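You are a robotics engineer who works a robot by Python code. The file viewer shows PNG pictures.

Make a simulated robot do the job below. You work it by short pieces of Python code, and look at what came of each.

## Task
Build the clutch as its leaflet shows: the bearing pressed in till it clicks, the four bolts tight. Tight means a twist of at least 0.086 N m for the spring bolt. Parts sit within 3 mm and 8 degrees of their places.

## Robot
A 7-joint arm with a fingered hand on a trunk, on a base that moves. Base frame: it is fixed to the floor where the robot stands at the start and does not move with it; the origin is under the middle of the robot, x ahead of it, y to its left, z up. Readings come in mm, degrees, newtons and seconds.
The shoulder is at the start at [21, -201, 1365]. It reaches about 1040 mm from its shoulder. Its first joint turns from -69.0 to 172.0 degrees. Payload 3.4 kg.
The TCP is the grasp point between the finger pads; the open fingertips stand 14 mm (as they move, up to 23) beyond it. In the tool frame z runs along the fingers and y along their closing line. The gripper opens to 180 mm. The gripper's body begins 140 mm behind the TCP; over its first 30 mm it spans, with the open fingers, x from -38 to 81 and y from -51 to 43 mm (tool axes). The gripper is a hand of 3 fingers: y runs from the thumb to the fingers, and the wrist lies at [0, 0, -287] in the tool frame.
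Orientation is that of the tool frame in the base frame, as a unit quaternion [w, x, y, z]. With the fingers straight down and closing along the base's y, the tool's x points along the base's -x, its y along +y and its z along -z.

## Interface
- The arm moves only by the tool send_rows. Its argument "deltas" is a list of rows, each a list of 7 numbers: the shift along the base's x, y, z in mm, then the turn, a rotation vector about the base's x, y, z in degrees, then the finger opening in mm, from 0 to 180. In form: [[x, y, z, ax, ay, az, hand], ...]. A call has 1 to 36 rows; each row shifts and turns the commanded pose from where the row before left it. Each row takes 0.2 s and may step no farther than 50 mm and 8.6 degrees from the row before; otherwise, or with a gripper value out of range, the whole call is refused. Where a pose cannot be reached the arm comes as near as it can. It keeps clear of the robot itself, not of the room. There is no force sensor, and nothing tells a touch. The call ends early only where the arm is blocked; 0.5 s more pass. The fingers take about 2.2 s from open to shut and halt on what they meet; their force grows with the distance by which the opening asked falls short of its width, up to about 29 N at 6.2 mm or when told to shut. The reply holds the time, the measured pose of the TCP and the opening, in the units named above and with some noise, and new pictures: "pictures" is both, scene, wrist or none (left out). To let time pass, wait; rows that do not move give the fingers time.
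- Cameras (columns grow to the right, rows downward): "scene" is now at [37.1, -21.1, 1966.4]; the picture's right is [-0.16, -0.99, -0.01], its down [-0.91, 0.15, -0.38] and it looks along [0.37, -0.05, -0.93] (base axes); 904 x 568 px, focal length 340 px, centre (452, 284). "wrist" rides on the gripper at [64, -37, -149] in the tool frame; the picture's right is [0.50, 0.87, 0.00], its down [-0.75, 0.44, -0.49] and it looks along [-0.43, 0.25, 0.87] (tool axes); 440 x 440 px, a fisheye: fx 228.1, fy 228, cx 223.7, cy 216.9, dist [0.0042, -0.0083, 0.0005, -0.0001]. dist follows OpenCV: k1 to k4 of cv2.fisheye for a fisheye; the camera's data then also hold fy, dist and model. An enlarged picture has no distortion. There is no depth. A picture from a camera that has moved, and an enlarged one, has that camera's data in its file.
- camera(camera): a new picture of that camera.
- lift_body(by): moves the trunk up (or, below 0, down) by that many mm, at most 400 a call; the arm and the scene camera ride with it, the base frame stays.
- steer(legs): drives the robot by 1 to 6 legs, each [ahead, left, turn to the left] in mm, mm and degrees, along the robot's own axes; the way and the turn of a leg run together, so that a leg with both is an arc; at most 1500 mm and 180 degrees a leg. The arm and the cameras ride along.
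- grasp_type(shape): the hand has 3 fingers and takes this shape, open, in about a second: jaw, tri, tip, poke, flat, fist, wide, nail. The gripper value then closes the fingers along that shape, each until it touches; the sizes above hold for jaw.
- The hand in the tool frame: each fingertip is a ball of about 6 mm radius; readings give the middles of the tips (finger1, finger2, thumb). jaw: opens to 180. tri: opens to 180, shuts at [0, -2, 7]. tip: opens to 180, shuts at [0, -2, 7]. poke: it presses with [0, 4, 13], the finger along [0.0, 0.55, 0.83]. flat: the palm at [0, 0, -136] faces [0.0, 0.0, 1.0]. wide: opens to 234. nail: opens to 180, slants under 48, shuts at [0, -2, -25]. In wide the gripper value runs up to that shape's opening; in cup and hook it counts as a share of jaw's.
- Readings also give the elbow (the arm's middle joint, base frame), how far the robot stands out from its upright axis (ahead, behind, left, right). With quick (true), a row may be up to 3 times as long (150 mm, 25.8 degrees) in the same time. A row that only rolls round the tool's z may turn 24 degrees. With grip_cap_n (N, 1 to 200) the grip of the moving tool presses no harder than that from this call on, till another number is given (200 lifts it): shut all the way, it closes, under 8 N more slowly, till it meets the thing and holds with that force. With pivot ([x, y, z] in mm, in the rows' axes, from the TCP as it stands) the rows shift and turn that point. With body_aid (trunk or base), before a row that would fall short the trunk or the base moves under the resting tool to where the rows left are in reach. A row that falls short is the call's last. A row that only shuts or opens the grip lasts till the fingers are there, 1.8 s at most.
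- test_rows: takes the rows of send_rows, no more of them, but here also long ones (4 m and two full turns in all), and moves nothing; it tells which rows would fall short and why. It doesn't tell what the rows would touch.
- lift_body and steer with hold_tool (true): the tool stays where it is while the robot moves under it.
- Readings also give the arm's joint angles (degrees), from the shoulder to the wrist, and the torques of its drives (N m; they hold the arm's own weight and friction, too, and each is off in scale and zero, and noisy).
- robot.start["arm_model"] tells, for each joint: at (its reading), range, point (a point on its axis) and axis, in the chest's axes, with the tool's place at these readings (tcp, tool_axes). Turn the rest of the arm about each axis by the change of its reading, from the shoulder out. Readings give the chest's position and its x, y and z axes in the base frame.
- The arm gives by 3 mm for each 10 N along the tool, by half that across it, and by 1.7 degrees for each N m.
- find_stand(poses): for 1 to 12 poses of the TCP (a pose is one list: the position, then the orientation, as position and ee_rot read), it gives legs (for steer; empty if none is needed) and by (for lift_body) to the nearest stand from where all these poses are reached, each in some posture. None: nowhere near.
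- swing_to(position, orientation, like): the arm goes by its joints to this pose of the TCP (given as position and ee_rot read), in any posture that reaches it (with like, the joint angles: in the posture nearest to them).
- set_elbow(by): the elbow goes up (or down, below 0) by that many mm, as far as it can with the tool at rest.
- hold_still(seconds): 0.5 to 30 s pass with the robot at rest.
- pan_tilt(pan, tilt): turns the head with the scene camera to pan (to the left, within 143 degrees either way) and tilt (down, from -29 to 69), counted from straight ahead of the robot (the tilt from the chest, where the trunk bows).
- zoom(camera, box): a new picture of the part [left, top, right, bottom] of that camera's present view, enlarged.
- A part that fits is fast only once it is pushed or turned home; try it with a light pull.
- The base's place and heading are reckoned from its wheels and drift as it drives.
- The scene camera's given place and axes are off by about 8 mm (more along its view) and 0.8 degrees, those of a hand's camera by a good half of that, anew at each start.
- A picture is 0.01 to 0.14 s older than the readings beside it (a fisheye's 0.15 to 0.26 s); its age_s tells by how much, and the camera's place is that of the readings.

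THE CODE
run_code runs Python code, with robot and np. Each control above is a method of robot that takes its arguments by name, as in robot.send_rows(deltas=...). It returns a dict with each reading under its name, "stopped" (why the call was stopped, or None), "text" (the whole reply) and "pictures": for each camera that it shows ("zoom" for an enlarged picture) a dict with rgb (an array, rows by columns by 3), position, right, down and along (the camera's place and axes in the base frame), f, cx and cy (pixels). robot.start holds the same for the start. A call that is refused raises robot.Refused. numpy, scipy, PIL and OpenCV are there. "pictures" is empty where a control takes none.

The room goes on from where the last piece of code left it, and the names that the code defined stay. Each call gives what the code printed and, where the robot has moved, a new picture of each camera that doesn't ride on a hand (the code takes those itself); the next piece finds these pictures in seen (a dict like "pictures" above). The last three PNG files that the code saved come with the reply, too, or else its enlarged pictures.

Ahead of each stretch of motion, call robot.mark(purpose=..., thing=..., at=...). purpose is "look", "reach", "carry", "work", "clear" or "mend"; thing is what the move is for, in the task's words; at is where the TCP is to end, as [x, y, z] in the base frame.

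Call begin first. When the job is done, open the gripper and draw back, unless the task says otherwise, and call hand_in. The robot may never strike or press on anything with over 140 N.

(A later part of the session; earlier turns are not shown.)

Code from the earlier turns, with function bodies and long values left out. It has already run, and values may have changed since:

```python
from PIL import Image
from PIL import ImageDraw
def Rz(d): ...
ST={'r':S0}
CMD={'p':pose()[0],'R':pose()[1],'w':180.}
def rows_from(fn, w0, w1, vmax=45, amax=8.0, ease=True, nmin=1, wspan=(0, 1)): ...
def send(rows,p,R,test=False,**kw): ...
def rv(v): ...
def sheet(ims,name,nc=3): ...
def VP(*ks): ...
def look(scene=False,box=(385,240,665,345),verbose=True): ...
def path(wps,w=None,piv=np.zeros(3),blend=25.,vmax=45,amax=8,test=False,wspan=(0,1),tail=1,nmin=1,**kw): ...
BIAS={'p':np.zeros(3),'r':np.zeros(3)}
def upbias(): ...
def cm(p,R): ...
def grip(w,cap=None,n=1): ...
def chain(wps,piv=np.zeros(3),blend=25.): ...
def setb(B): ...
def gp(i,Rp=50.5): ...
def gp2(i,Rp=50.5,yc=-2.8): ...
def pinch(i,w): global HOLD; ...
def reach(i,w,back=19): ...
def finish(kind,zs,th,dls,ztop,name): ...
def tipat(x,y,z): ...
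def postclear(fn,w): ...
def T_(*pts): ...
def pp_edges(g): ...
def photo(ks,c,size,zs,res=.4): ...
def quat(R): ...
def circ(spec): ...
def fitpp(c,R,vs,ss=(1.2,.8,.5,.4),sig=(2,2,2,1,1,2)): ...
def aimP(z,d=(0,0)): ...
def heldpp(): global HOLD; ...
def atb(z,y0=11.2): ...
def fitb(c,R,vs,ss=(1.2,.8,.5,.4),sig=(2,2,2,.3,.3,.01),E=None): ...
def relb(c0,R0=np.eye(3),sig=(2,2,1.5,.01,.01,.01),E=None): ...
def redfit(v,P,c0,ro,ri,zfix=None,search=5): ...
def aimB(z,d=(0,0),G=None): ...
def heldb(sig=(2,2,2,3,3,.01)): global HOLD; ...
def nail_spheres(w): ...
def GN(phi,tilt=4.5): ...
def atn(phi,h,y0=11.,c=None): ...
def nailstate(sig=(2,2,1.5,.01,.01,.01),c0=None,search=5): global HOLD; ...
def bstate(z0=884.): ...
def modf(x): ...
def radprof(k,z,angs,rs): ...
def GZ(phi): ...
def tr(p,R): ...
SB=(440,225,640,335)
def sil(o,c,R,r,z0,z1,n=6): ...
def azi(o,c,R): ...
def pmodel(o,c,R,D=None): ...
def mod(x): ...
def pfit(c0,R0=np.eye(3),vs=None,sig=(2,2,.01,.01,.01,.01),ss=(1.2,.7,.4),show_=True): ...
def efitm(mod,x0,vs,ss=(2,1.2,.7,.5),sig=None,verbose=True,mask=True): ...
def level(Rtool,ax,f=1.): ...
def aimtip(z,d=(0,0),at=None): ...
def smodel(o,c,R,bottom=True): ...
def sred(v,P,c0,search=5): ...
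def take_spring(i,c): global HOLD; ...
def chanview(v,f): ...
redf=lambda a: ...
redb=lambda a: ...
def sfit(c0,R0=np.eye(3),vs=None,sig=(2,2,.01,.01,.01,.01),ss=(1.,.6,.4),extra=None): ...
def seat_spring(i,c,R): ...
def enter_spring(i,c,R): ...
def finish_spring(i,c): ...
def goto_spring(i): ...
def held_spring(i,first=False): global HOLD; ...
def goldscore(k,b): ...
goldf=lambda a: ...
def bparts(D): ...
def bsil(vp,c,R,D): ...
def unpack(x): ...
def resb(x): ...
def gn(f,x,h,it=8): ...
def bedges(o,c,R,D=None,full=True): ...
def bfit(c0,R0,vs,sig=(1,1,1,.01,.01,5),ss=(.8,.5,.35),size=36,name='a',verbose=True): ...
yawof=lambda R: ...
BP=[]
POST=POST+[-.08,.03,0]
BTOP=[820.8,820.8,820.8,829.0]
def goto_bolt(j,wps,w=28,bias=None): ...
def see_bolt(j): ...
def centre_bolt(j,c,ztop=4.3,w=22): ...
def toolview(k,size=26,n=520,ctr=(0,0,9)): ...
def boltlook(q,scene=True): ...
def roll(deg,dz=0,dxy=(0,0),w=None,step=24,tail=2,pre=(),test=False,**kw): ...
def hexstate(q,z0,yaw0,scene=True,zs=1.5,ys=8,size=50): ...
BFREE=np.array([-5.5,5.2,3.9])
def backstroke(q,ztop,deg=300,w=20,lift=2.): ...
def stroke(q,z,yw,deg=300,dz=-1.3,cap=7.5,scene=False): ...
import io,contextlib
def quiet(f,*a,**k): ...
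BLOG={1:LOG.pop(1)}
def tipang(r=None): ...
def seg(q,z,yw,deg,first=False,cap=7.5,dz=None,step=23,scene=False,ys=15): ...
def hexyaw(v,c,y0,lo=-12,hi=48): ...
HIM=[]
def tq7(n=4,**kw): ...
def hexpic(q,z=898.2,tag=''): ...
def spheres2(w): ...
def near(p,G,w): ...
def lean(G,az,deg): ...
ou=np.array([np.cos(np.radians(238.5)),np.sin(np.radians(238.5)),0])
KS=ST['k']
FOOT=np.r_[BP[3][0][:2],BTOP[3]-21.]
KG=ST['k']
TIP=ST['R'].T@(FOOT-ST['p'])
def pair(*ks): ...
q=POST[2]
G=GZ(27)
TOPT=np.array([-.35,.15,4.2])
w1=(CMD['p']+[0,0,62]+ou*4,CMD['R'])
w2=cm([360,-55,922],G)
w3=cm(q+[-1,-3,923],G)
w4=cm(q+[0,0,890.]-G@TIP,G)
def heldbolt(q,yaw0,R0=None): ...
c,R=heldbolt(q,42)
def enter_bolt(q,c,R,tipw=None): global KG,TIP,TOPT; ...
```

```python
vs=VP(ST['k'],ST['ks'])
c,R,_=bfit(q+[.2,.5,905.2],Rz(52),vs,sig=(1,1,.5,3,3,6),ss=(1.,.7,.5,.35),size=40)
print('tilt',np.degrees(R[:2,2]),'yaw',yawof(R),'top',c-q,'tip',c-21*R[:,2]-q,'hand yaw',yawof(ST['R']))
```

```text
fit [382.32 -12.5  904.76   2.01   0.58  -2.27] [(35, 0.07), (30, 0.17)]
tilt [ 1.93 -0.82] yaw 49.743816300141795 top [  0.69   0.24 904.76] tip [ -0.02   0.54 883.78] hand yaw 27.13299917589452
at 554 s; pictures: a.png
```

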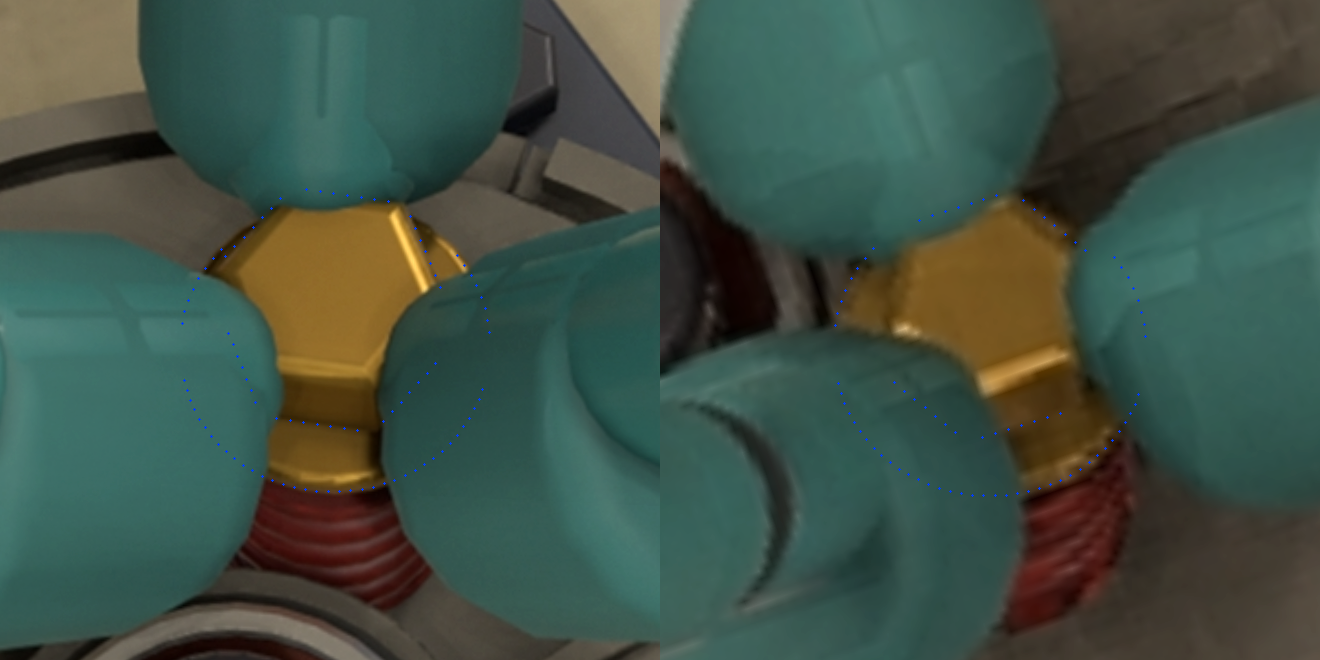

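```python
def start_thread(q,yaw0,bias):
    upbias();BIAS['p']=(BIAS['p']+np.array(bias))/2;BFREE[:]=BIAS['p'];G=level(ST['R'],-ST['R'][:,2],1.)
    t=cm(q+[0,0,903.1+TOPT[2]-2.3],G)
    robot.mark(purpose='work',thing='spring bolt',at=[float(x) for x in t[0]])
    path([t],vmax=1.8,amax=1,tail=2,pictures='none')
    z,yw=hexstate(q,903.1,yaw0,scene=False);zb=ST['p'][2]-CMD['p'][2]-BFREE[2];print('lag: push',round(zb/.3,1),'N')
    assert z<904.6 and zb>.5
    deg=163-ST['r']['joint angles'][6]
    roll(deg,dz=-deg/360*.7,step=23,tail=2,pictures='none')
    z,yw=hexstate(q,z-deg/360,yw-deg,scene=False);return z,yw,deg
def relang(yw): return ((yawof(ST['R'])+90-yw)+30)%60-30
z,yw,TOT=quiet(start_thread,q,49.7,(-4.9,4.7,3.2));print(TOT,relang(yw))
quiet(backstroke,q,z,deg=300-relang(yw))
z,yw=quiet(hexstate,q,z,yw,scene=False,size=60);BLOG[2]=[(TOT,z,yw)];print(relang(yw),ST['r']['joint angles'])
```

```text
bolt top [  0.05  -0.   902.8 ] yaw 50.70098323997861 | tool [  0.75   0.17 907.3 ] yaw 27.089891651826115 bias [-3.98  4.67  5.36] tilt [ 0.15 -0.07]
lag: push 7.2 N
bolt top [  0.01   0.09 903.81] yaw -164.1236364882846 | tool [ -0.3    0.16 906.7 ] yaw 173.6502117552091 bias [-5.03  4.67  5.18] tilt [0.49 0.4 ]
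214.3 7.773848243493717

bolt top [  0.02   0.06 902.58] yaw -165.2870323925778 | tool [  0.05  -0.13 908.44] yaw 104.5621176998582 bias [-4.67  4.38  3.54] tilt [0.42 0.08]
-0.150849907563952 [78.5, 57.4, -75.1, 124.0, -95.2, 96.8, -129.2]
at 562 s; pictures: scene, a.png
```

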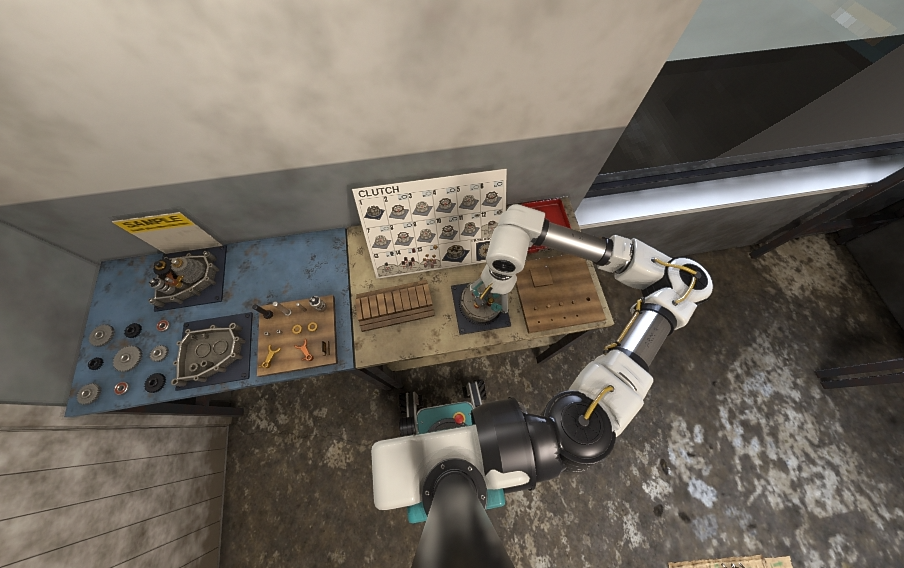

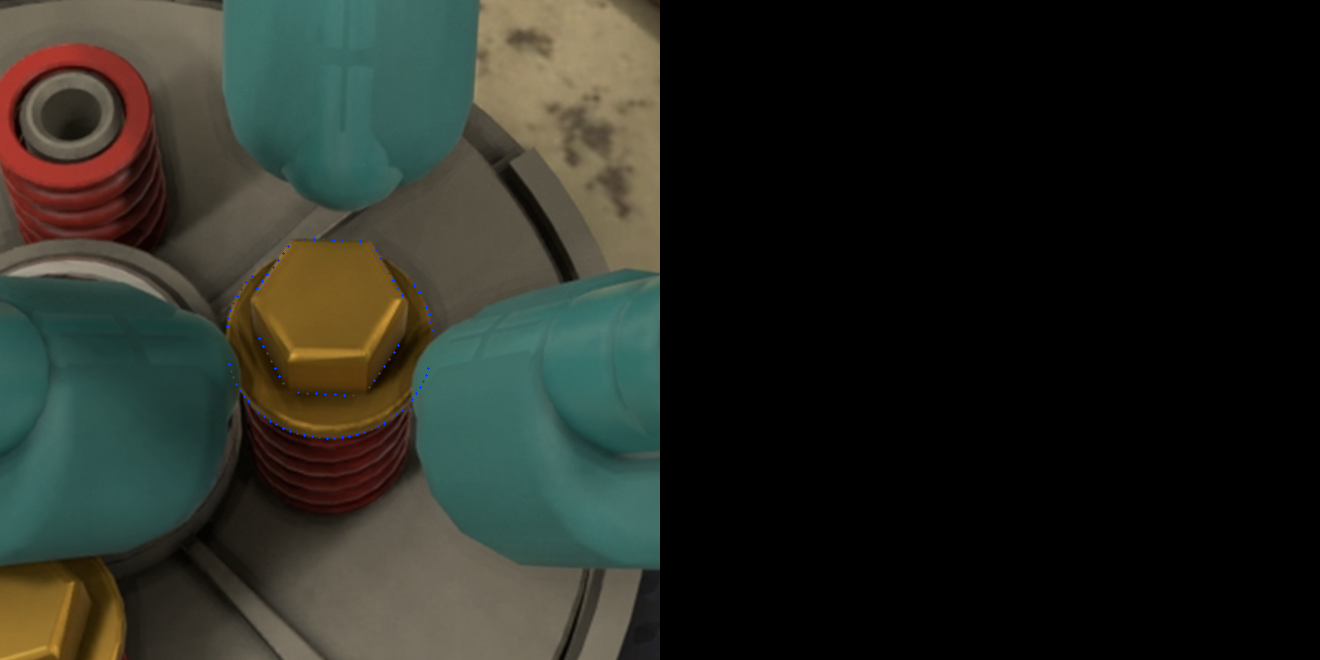

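```python
print(ST['r']['clock'],ST['k'],z,yw,TOT,q,BFREE)
def closepre(z):
    dz=z+4.2-(ST['p'][2]+CMD['p'][2]+BFREE[2])/2
    return ([[0,0,float(dz),0,0,0,CMD['w']]] if abs(dz)>.8 else [])+[[0,0,0,0,0,0,0]]
def cycle(j,z,yw,tot,deg=None,lead=0.):
    q=POST[j];deg=min(300.,164.5-ST['r']['joint angles'][6]) if deg is None else deg
    rel=relang(yw)
    r=roll(deg,dz=-deg/360-.4,w=0,step=23,tail=1,pre=closepre(z),grip_cap_n=7.5,pictures='none')
    assert 7<r['width']<15 and r['joint torques'][6]<.09,(r['width'],r['joint torques'])
    backstroke(q,z-deg/360,deg=300-rel+lead)
    z2,yw2=hexstate(q,z-deg/360,yw-deg,scene=False,size=60);lag=(yw2-(yw-deg)+180)%360-180
    print('lag',round(lag,1),'sank',round(z-z2,2),'rel',round(relang(yw2),1),'j7',ST['r']['joint angles'][6]);tot+=deg-lag;BLOG[j].append((round(tot),round(z2,2),round(yw2,1)))
    assert abs(lag)<10 and abs(z-z2-deg/360)<.45
    return z2,yw2,tot
robot.mark(purpose='work',thing='spring bolt',at=[float(x) for x in CMD['p']-[0,0,5]])
for n in range(4): z,yw,TOT=quiet(cycle,2,z,yw,TOT)
print(BLOG[2])
```

```text
562.4 w200 902.5831900221706 -165.2870323925778 214.3 [381.63 -12.75   0.  ] [-4.72  4.51  3.21]
bolt top [  0.06   0.09 901.82] yaw -96.77919177223193 | tool [  0.55  -0.08 906.58] yaw 110.94169289904315 bias [-4.17  4.42  3.72] tilt [0.53 0.1 ]
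lag 2.2 sank 0.76 rel -2.3 j7 -135.6
bolt top [  0.04   0.12 900.94] yaw -35.391293754202536 | tool [  1.16  -0.59 905.48] yaw 113.22459431314125 bias [-3.56  3.91  3.4 ] tilt [0.39 0.11]
lag 1.4 sank 0.89 rel -1.4 j7 -137.9
bolt top [  0.04   0.12 900.15] yaw 29.58928388873889 | tool [  0.39   0.12 904.35] yaw 114.63737439286537 bias [-4.33  4.63  3.15] tilt [0.32 0.2 ]
lag 5.0 sank 0.79 rel -5.0 j7 -139.2
bolt top [  0.02   0.14 899.32] yaw 90.62796909281258 | tool [ -0.09   0.11 903.62] yaw 119.46002372994255 bias [-4.82  4.62  3.21] tilt [0.53 0.22]
lag 1.0 sank 0.83 rel -1.2 j7 -144.0
[(214.3, np.float64(902.5831900221706), np.float64(-165.2870323925778)), (506, np.float64(901.82), np.float64(-96.8)), (804, np.float64(900.94), np.float64(-35.4)), (1099, np.float64(900.15), np.float64(29.6)), (1398, np.float64(899.32), np.float64(90.6))]
at 599 s; pictures: scene, a.png
```

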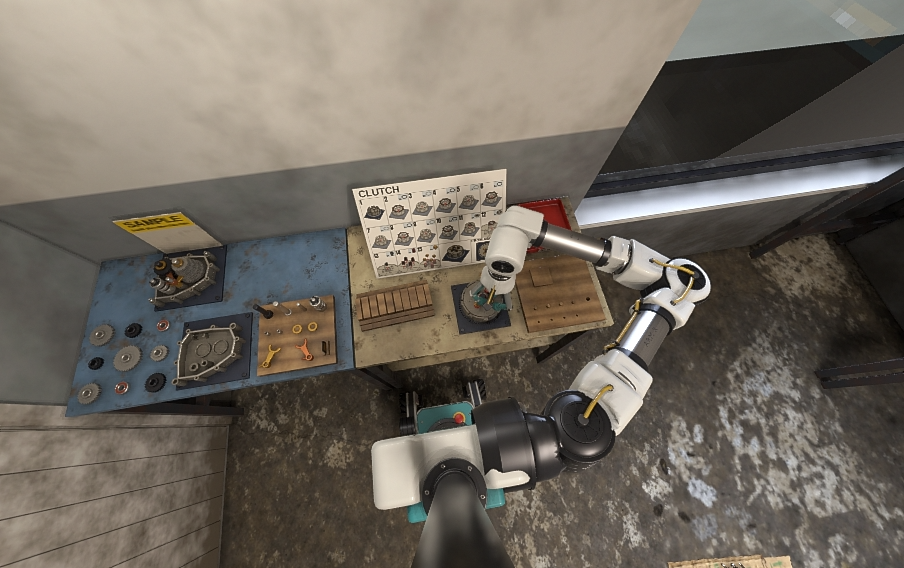

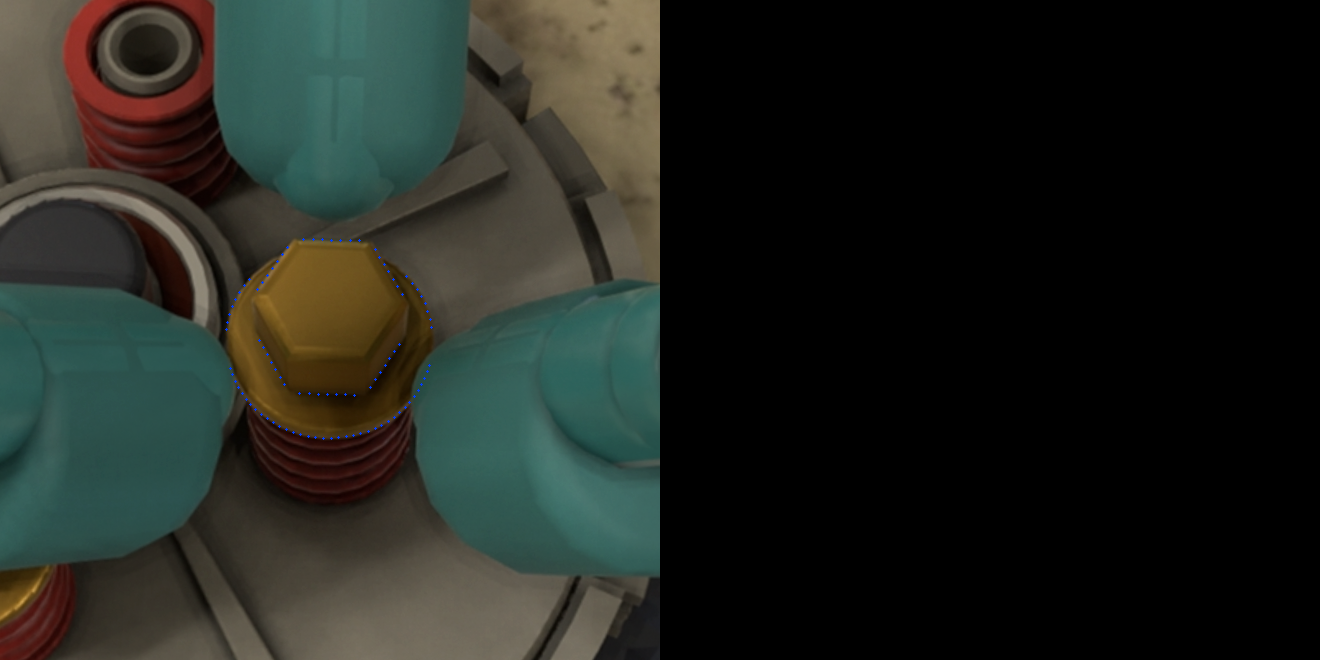

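```python
z,yw,TOT=quiet(cycle,2,z,yw,TOT,deg=305,lead=-60+5+3);print(BLOG[2][-1],ST['r']['joint angles'])
```

```text
bolt top [  0.04   0.05 898.41] yaw 145.14230931559402 | tool [ -0.55   0.07 903.07] yaw 63.979227613333165 bias [-5.28  4.58  3.5 ] tilt [ 0.46 -0.13]
lag -0.5 sank 0.91 rel 8.8 j7 -88.8
(1704, np.float64(898.41), np.float64(145.1)) [76.4, 57.4, -74.1, 123.9, -96.4, 96.7, -88.8]
at 608 s; pictures: scene, a.png
```

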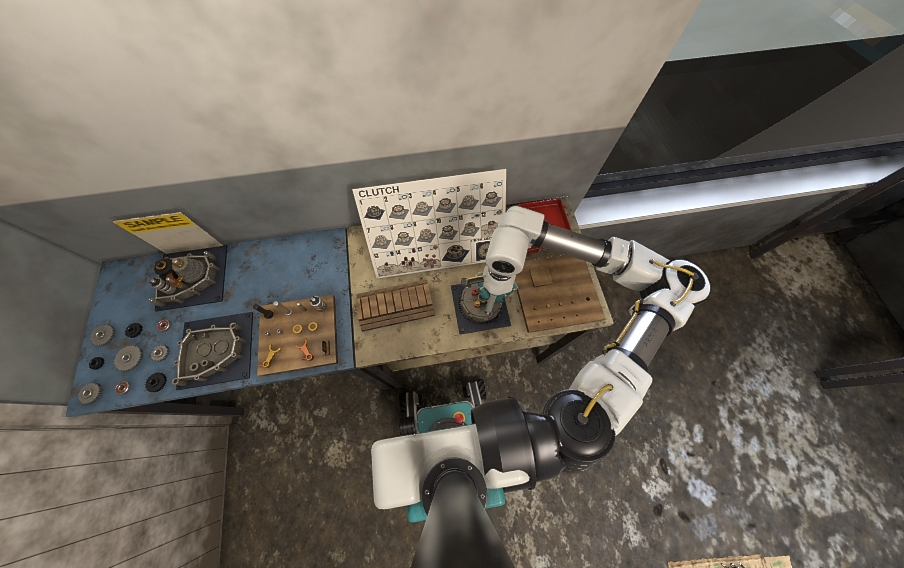

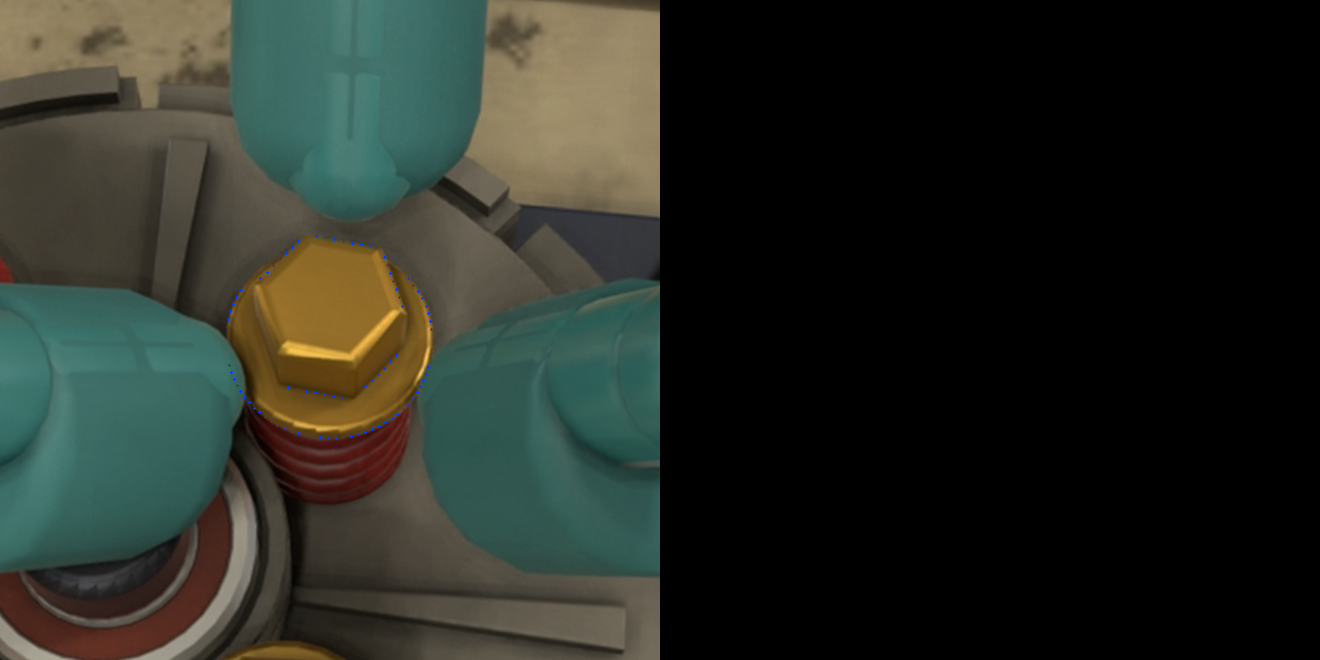

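```python
def twist(deg,**kw):
    s=io.StringIO()
    with contextlib.redirect_stdout(s): r=roll(deg,w=0,tail=0,pictures='none',**kw)
    T=[r['joint torques'][6]]
    for i in range(2):
        r=robot.send_rows(deltas=[[0,0,0,0,0,0,0]],pictures='none');ST['r']=r;T.append(r['joint torques'][6])
    print('turned',round(deg),'tq7',T,'j7',r['joint angles'][6],'tips',r['fingertips'],'w',r['width']);return T
def lastgrip(j,z,tot,upto=1790):
    q=POST[j];deg=upto-tot;d=(q-(ST['p']+CMD['p']+BFREE)/2)[:2];dz=z+3.9-(ST['p'][2]+CMD['p'][2]+BFREE[2])/2
    pre=([[float(d[0]),float(d[1]),float(dz),0,0,0,CMD['w']]] if np.linalg.norm([*d,dz])>.6 else [])+[[0,0,0,0,0,0,0]]
    r=quiet(roll,deg,dz=-deg/360-.2,w=0,step=23,tail=1,pre=pre,grip_cap_n=7.5,pictures='none');print(r['joint torques'][6],r['fingertips'])
    return upto
HIM.clear();TOT=lastgrip(2,z,TOT);hexpic(q,tag='%d'%TOT)
T=twist(35,step=10,grip_cap_n=200);TOT+=35;hexpic(q,tag='%d'%TOT)
if np.mean(T[1:])<.04:
    T=twist(35,step=10);TOT+=35;hexpic(q,tag='%d'%TOT)
```

```text
0.01 [[8.3, 5.3, 6.6], [-9.5, 5.8, 7.2], [0.0, -10.2, 7.0]]
tool [  0.46   0.5  902.59] zb 4.074634752188558
turned 35 tq7 [0.01, 0.01, -0.02] j7 32.7 tips [[6.8, 4.9, 7.1], [-8.7, 4.8, 5.9], [0.4, -9.6, 6.1]] w 11.3
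tool [  0.49  -0.25 902.27] zb 3.7492844172890045
turned 35 tq7 [0.04, -0.03, 0.01] j7 67.5 tips [[8.6, 5.1, 6.8], [-9.8, 6.7, 5.5], [-0.5, -8.2, 6.0]] w 11.3
tool [  0.82  -0.3  902.3 ] zb 3.784409279710985
at 615 s; pictures: scene, a.png
```

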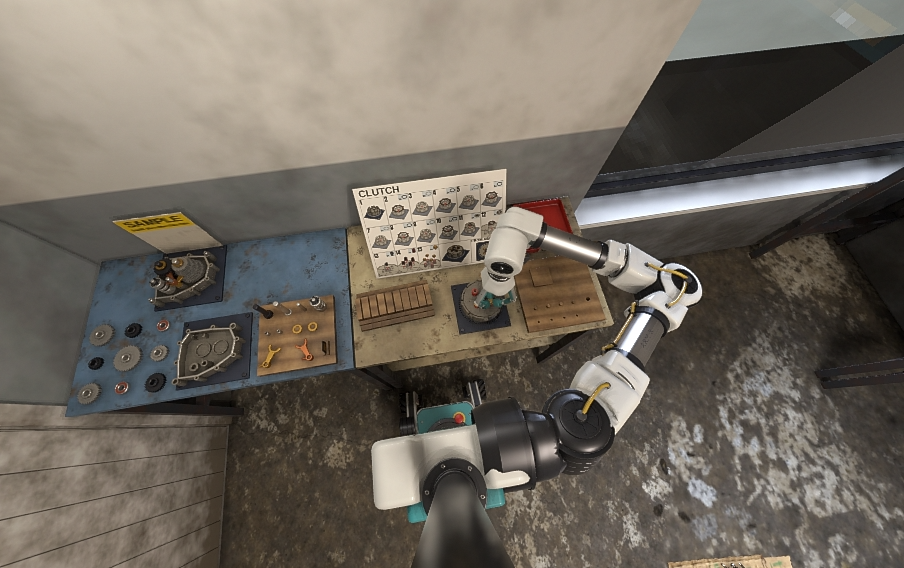

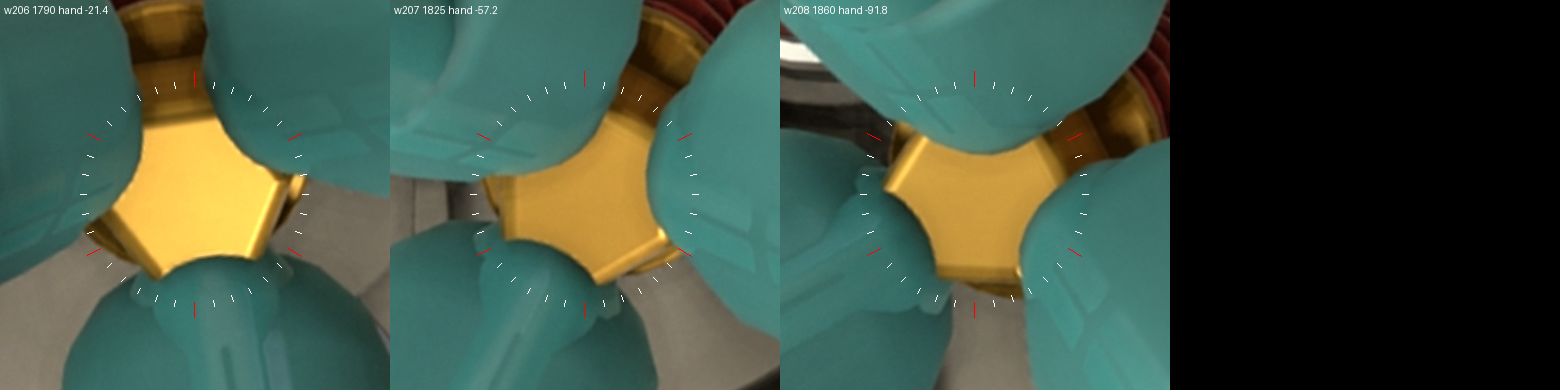

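```python
T=twist(30,step=10);TOT+=30;hexpic(q,tag='%d'%TOT)
```

```text
turned 30 tq7 [0.12, 0.05, 0.06] j7 97.1 tips [[8.6, 5.1, 6.8], [-9.0, 7.6, 6.0], [-0.5, -8.2, 6.0]] w 11.0
tool [  0.74  -0.72 902.22] zb 3.7061904766878797
at 617 s; pictures: scene, a.png
```

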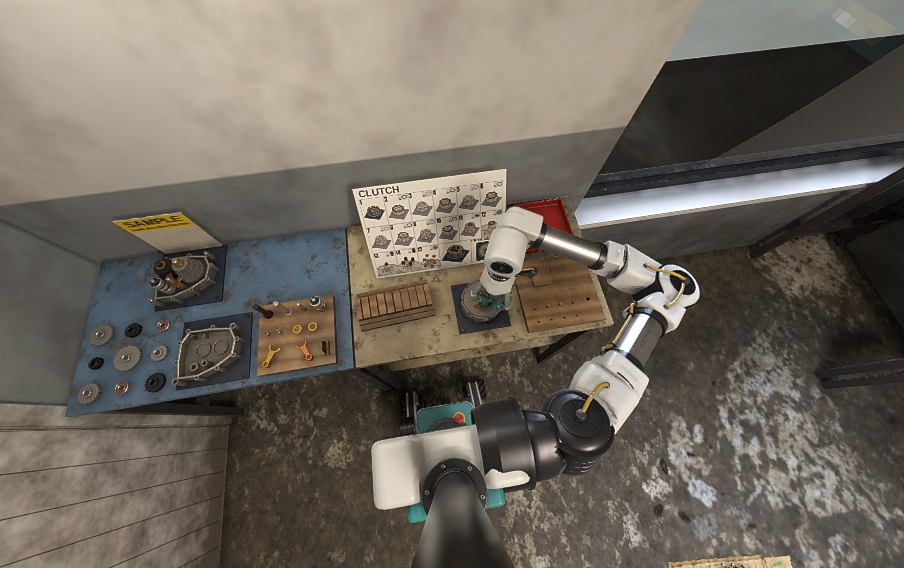

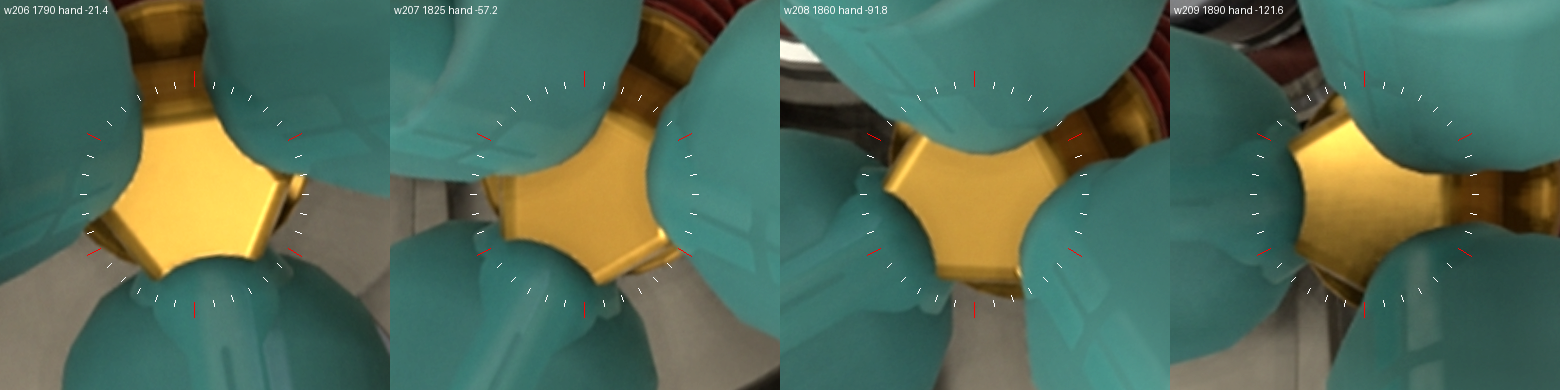

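```python
T=twist(25,step=9);TOT+=25;hexpic(q,tag='%d'%TOT)
```

```text
turned 25 tq7 [0.05, 0.07, 0.04] j7 121.9 tips [[10.9, 2.6, 7.4], [-7.0, 8.2, 5.5], [-0.5, -8.2, 6.0]] w 11.3
tool [  1.18  -0.31 902.1 ] zb 3.580561014494947
at 619 s; pictures: scene, a.png
```

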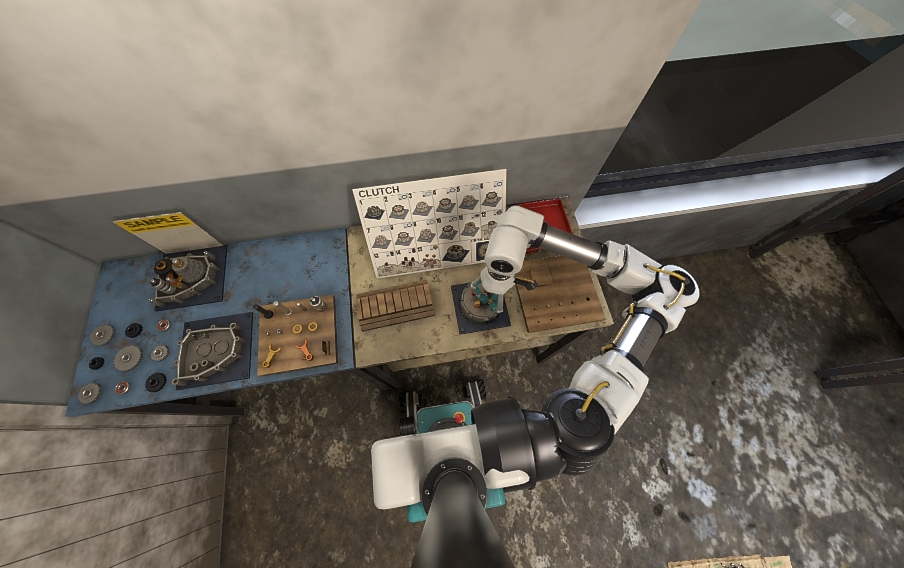

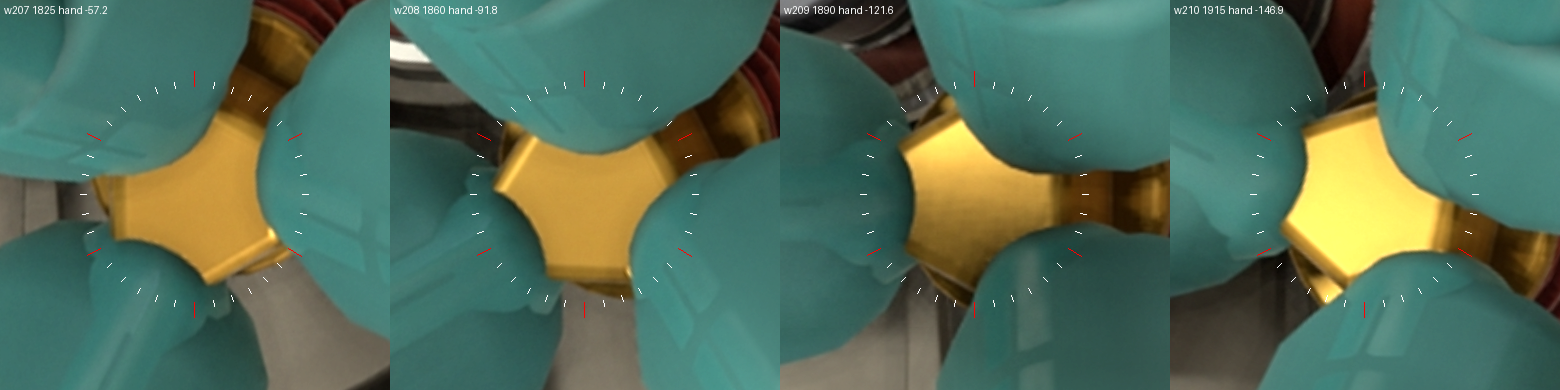

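```python
tq7(4,grip_cap_n=18);hexpic(q,tag='cap18');print(ST['r']['joint torques'])
```

```text
tq7 [0.06, 0.03, 0.02, 0.02] mean 0.033 w 11.3 [[10.9, 2.6, 7.4], [-7.0, 8.2, 5.5], [-0.1, -8.8, 5.4]] tipang -13.1 t 620.9
tool [  1.08  -0.33 902.15] zb 3.627822988840876
[15.2, 4.32, 7.62, 2.31, 0.91, 0.25, 0.02]
at 621 s; pictures: scene, a.png
```

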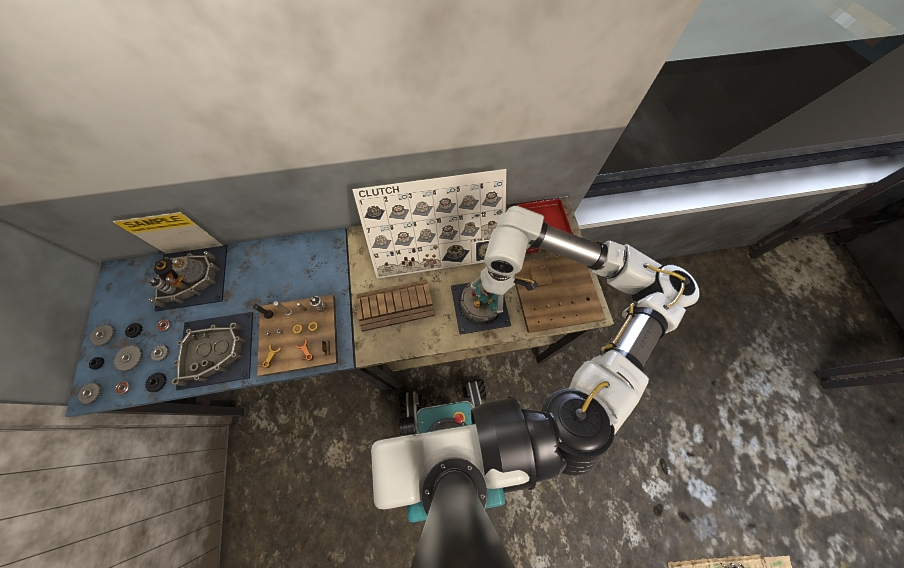

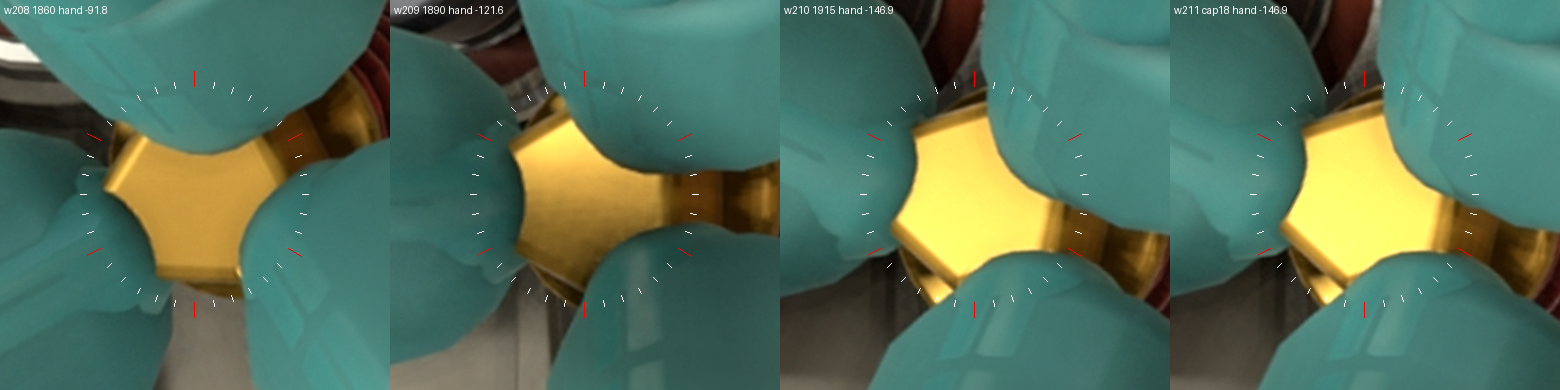

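```python
robot.mark(purpose='work',thing='spring bolt',at=[float(x) for x in CMD['p']])
d=np.array([-.4,.15,-.2])
send([[0,0,0,0,0,0,18],[*d,0,0,0,18],[0,0,0,0,0,0,0]],CMD['p']+d,CMD['R'],grip_cap_n=7.5,pictures='none')
HIM.clear();hexpic(q,tag='regrip');tq7(4,grip_cap_n=200);hexpic(q,tag='full')
T=twist(12,step=6);hexpic(q,tag='+12')
```

```text
t 622.6 pos [382.0, -15.6, 901.4] q [-0.002, -0.282, 0.959, -0.005] w 11.8 stopped None
  joints [70.2, 55.8, -66.7, 124.0, -98.7, 101.0, 122.2] tq [15.62, 4.01, 8.65, 1.61, 0.6, -0.16, -0.07] tips [[9.1, 4.5, 7.7], [-8.1, 6.4, 5.8], [0.0, -11.4, 5.6]]
  err [-4.23  1.54  3.08] [-0.13  0.04  0.54]
tool [ -0.07  -0.12 901.88] zb 3.5577147559504283
tq7 [-0.04, -0.06, -0.03, -0.04] mean -0.043 w 12.7 [[9.6, 4.0, 7.0], [-8.1, 6.4, 5.8], [0.5, -8.7, 4.9]] tipang -4.5 t 625.5
tool [  0.39   0.06 901.79] zb 3.477408557182571
turned 12 tq7 [0.16, 0.11, 0.11] j7 133.5 tips [[10.9, 2.4, 7.0], [-5.8, 8.0, 5.7], [0.5, -8.7, 4.9]] w 12.6
tool [  1.24   0.23 901.86] zb 3.547112179653027
at 627 s; pictures: scene, a.png
```

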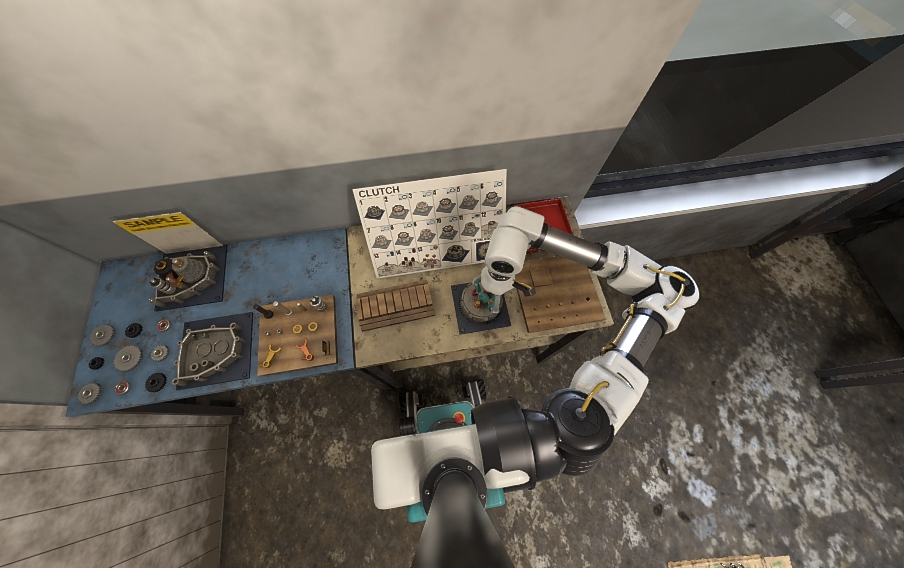

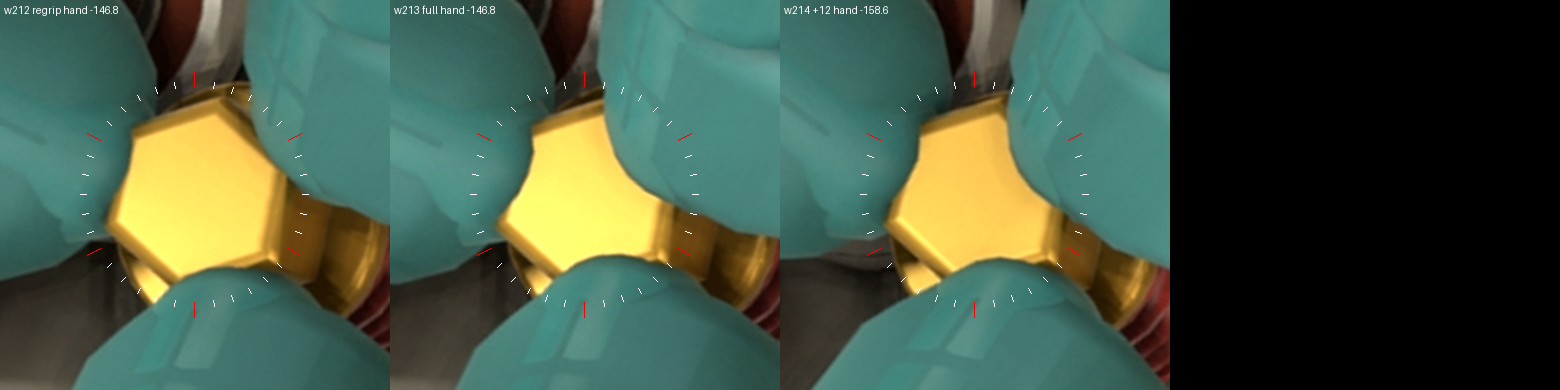

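```python
T=twist(6,step=3,dz=-.5);hexpic(q,tag='+18')
```

```text
turned 6 tq7 [0.13, 0.14, 0.07] j7 139.7 tips [[11.4, 2.4, 7.1], [-4.8, 7.6, 6.0], [0.5, -8.7, 4.9]] w 12.6
tool [  2.04   0.4  901.83] zb 4.015501773957794
at 629 s; pictures: scene, a.png
```

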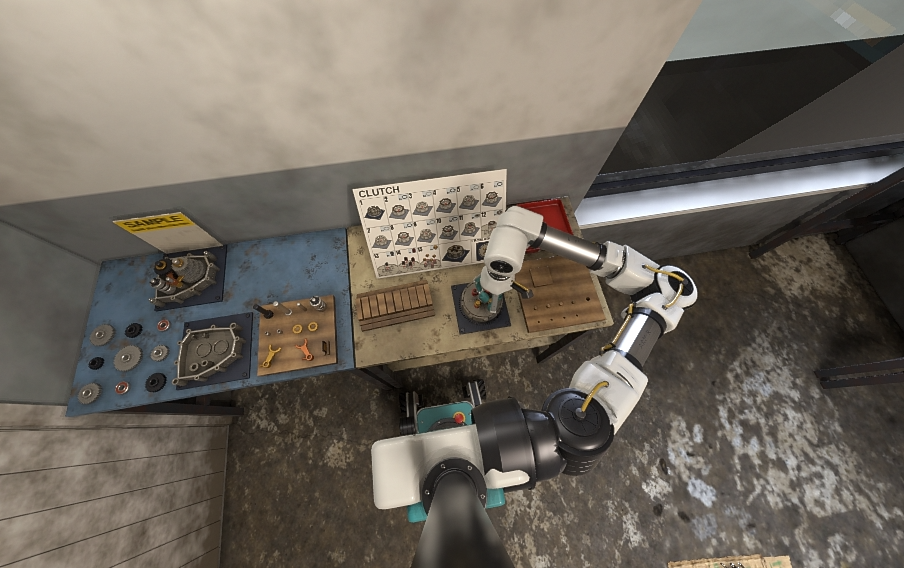

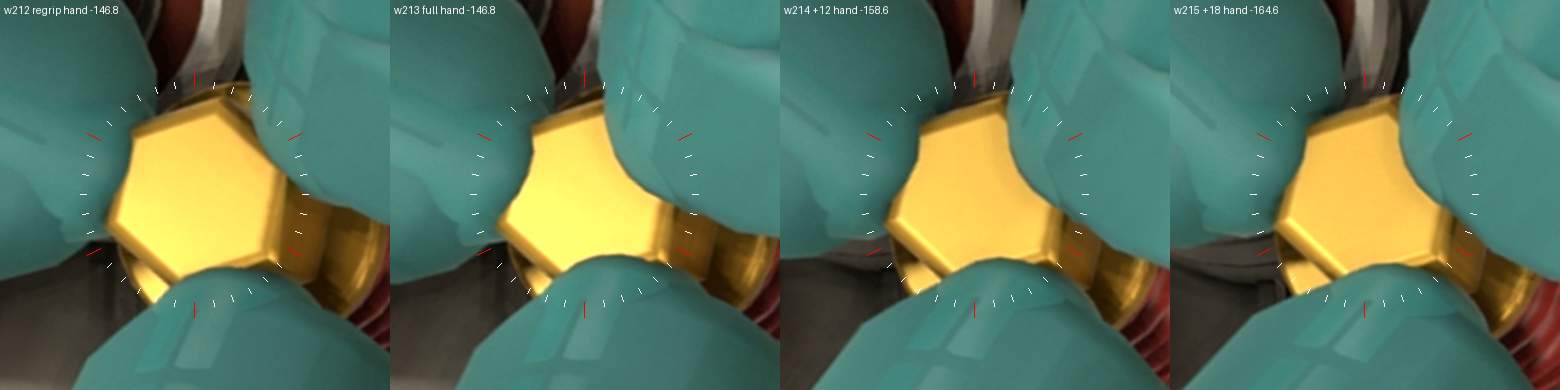

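```python
robot.mark(purpose='clear',thing='spring bolt',at=[float(x) for x in CMD['p']])
grip(20,7.5)
z,yw=hexstate(q,898,13,scene=False,size=60);BLOG[2].append(('final',z,yw))
b=np.r_[BP[1][0][:2],BTOP[1]]
for phi in (3,8,22,25,28,31): print(phi,near(b+[0,0,4.3],GZ(phi),26),near(b+[0,0,24],GZ(phi),26))
b=np.r_[BP[2][0][:2],BTOP[2]]
for phi in (-35.5,-20,-5,10,24.5,40,55,70,84.5): print(phi,{k:v for k,v in near(b+[0,0,4.3],GZ(phi),24).items() if v<30})
ax=CMD['R'][:,2]
print(robot.test_rows(deltas=[[0,0,20,0,0,0,20],[20,0,0,*map(float,-ax*20),20]])['text'])
```

```text
t 630.2 pos [382.1, -14.9, 899.8] q [-0.001, -0.129, 0.992, -0.008] w 18.7 stopped None
  joints [69.3, 55.4, -65.8, 124.0, -99.3, 101.9, 140.2] tq [17.07, 3.35, 8.89, 1.58, 0.71, -0.21, -0.02] tips [[14.7, 8.4, 7.0], [-13.9, 7.1, 7.5], [0.5, -15.8, 8.4]]
  err [-4.13  2.24  1.98] [-0.44 -0.02  0.59]
locate wrist [53, 52] med 0.05 d [-0.73 -0.7  -0.94  0.21  0.22 -0.26]
w216 tool [381.4  -13.53 900.81] minus cmd [-4.84  3.6   2.99] [-0.42  0.2   1.07]
fit [381.76 -12.92 898.13  -0.12  -0.06   4.37] [(77, 0.07)]
bolt top [  0.13  -0.18 898.13] yaw 17.3703655244389 | tool [ -0.24  -0.79 900.81] yaw -164.70137535741537 bias [-4.84  3.6   2.99] tilt [0.21 0.91]
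3 {'gear': 8.5, 'wall': 7.5, 'springs': 27.4, 'lugs': 5.5, 'board': 72.3, 'tray': 117.0, 'leaflet': 22.9} {'gear': 15.7, 'wall': 9.3, 'springs': 30.6, 'lugs': 7.4, 'board': 81.4, 'tray': 121.4, 'leaflet': 32.8}
8 {'gear': 11.0, 'wall': 11.7, 'springs': 32.6, 'lugs': 9.7, 'board': 69.4, 'tray': 120.2, 'leaflet': 21.5} {'gear': 17.1, 'wall': 12.9, 'springs': 35.3, 'lugs': 10.9, 'board': 78.9, 'tray': 124.5, 'leaflet': 31.4}
22 {'gear': 12.9, 'wall': 13.5, 'springs': 34.1, 'lugs': 12.2, 'board': 62.4, 'tray': 129.4, 'leaflet': 18.9} {'gear': 17.5, 'wall': 15.4, 'springs': 36.8, 'lugs': 13.9, 'board': 72.7, 'tray': 133.4, 'leaflet': 28.8}
25 {'gear': 11.6, 'wall': 11.1, 'springs': 31.0, 'lugs': 9.9, 'board': 61.2, 'tray': 127.2, 'leaflet': 18.7} {'gear': 16.7, 'wall': 13.4, 'springs': 34.1, 'lugs': 12.0, 'board': 71.6, 'tray': 131.3, 'leaflet': 28.5}
28 {'gear': 10.3, 'wall': 8.7, 'springs': 27.8, 'lugs': 7.6, 'board': 60.0, 'tray': 125.1, 'leaflet': 18.5} {'gear': 15.9, 'wall': 11.6, 'springs': 31.5, 'lugs': 10.2, 'board': 70.6, 'tray': 129.3, 'leaflet': 28.4}
31 {'gear': 9.0, 'wall': 6.4, 'springs': 24.7, 'lugs': 5.3, 'board': 58.9, 'tray': 123.0, 'leaflet': 18.4} {'gear': 15.1, 'wall': 9.7, 'springs': 28.8, 'lugs': 8.5, 'board': 69.7, 'tray': 127.2, 'leaflet': 28.3}
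-35.5 {'board': 2.1, 'tray': -4.2, 'leaflet': -4.6}
-20 {'board': 2.2, 'tray': -1.3, 'leaflet': 0.4}
-5 {'board': 3.5, 'tray': 3.9, 'leaflet': 2.5}
10 {'board': 6.2, 'tray': 10.7, 'leaflet': 10.5}
24.5 {'board': 10.1, 'tray': 10.6, 'leaflet': 15.0}
40 {'board': 10.4, 'tray': 4.4, 'leaflet': 15.5}
55 {'board': 6.8, 'tray': -2.5, 'leaflet': 0.6}
70 {'board': 4.3, 'tray': -6.2, 'leaflet': -7.4}
84.5 {'board': 3.2, 'tray': -4.2, 'leaflet': -8.7}
every row is in reach
fingertips at the last pose, as now bent (base frame): [[386.0, -16.0, 914.0], [410.0, -1.0, 914.0], [411.0, -28.0, 913.0]]
at 630 s; pictures: scene, a.png
```

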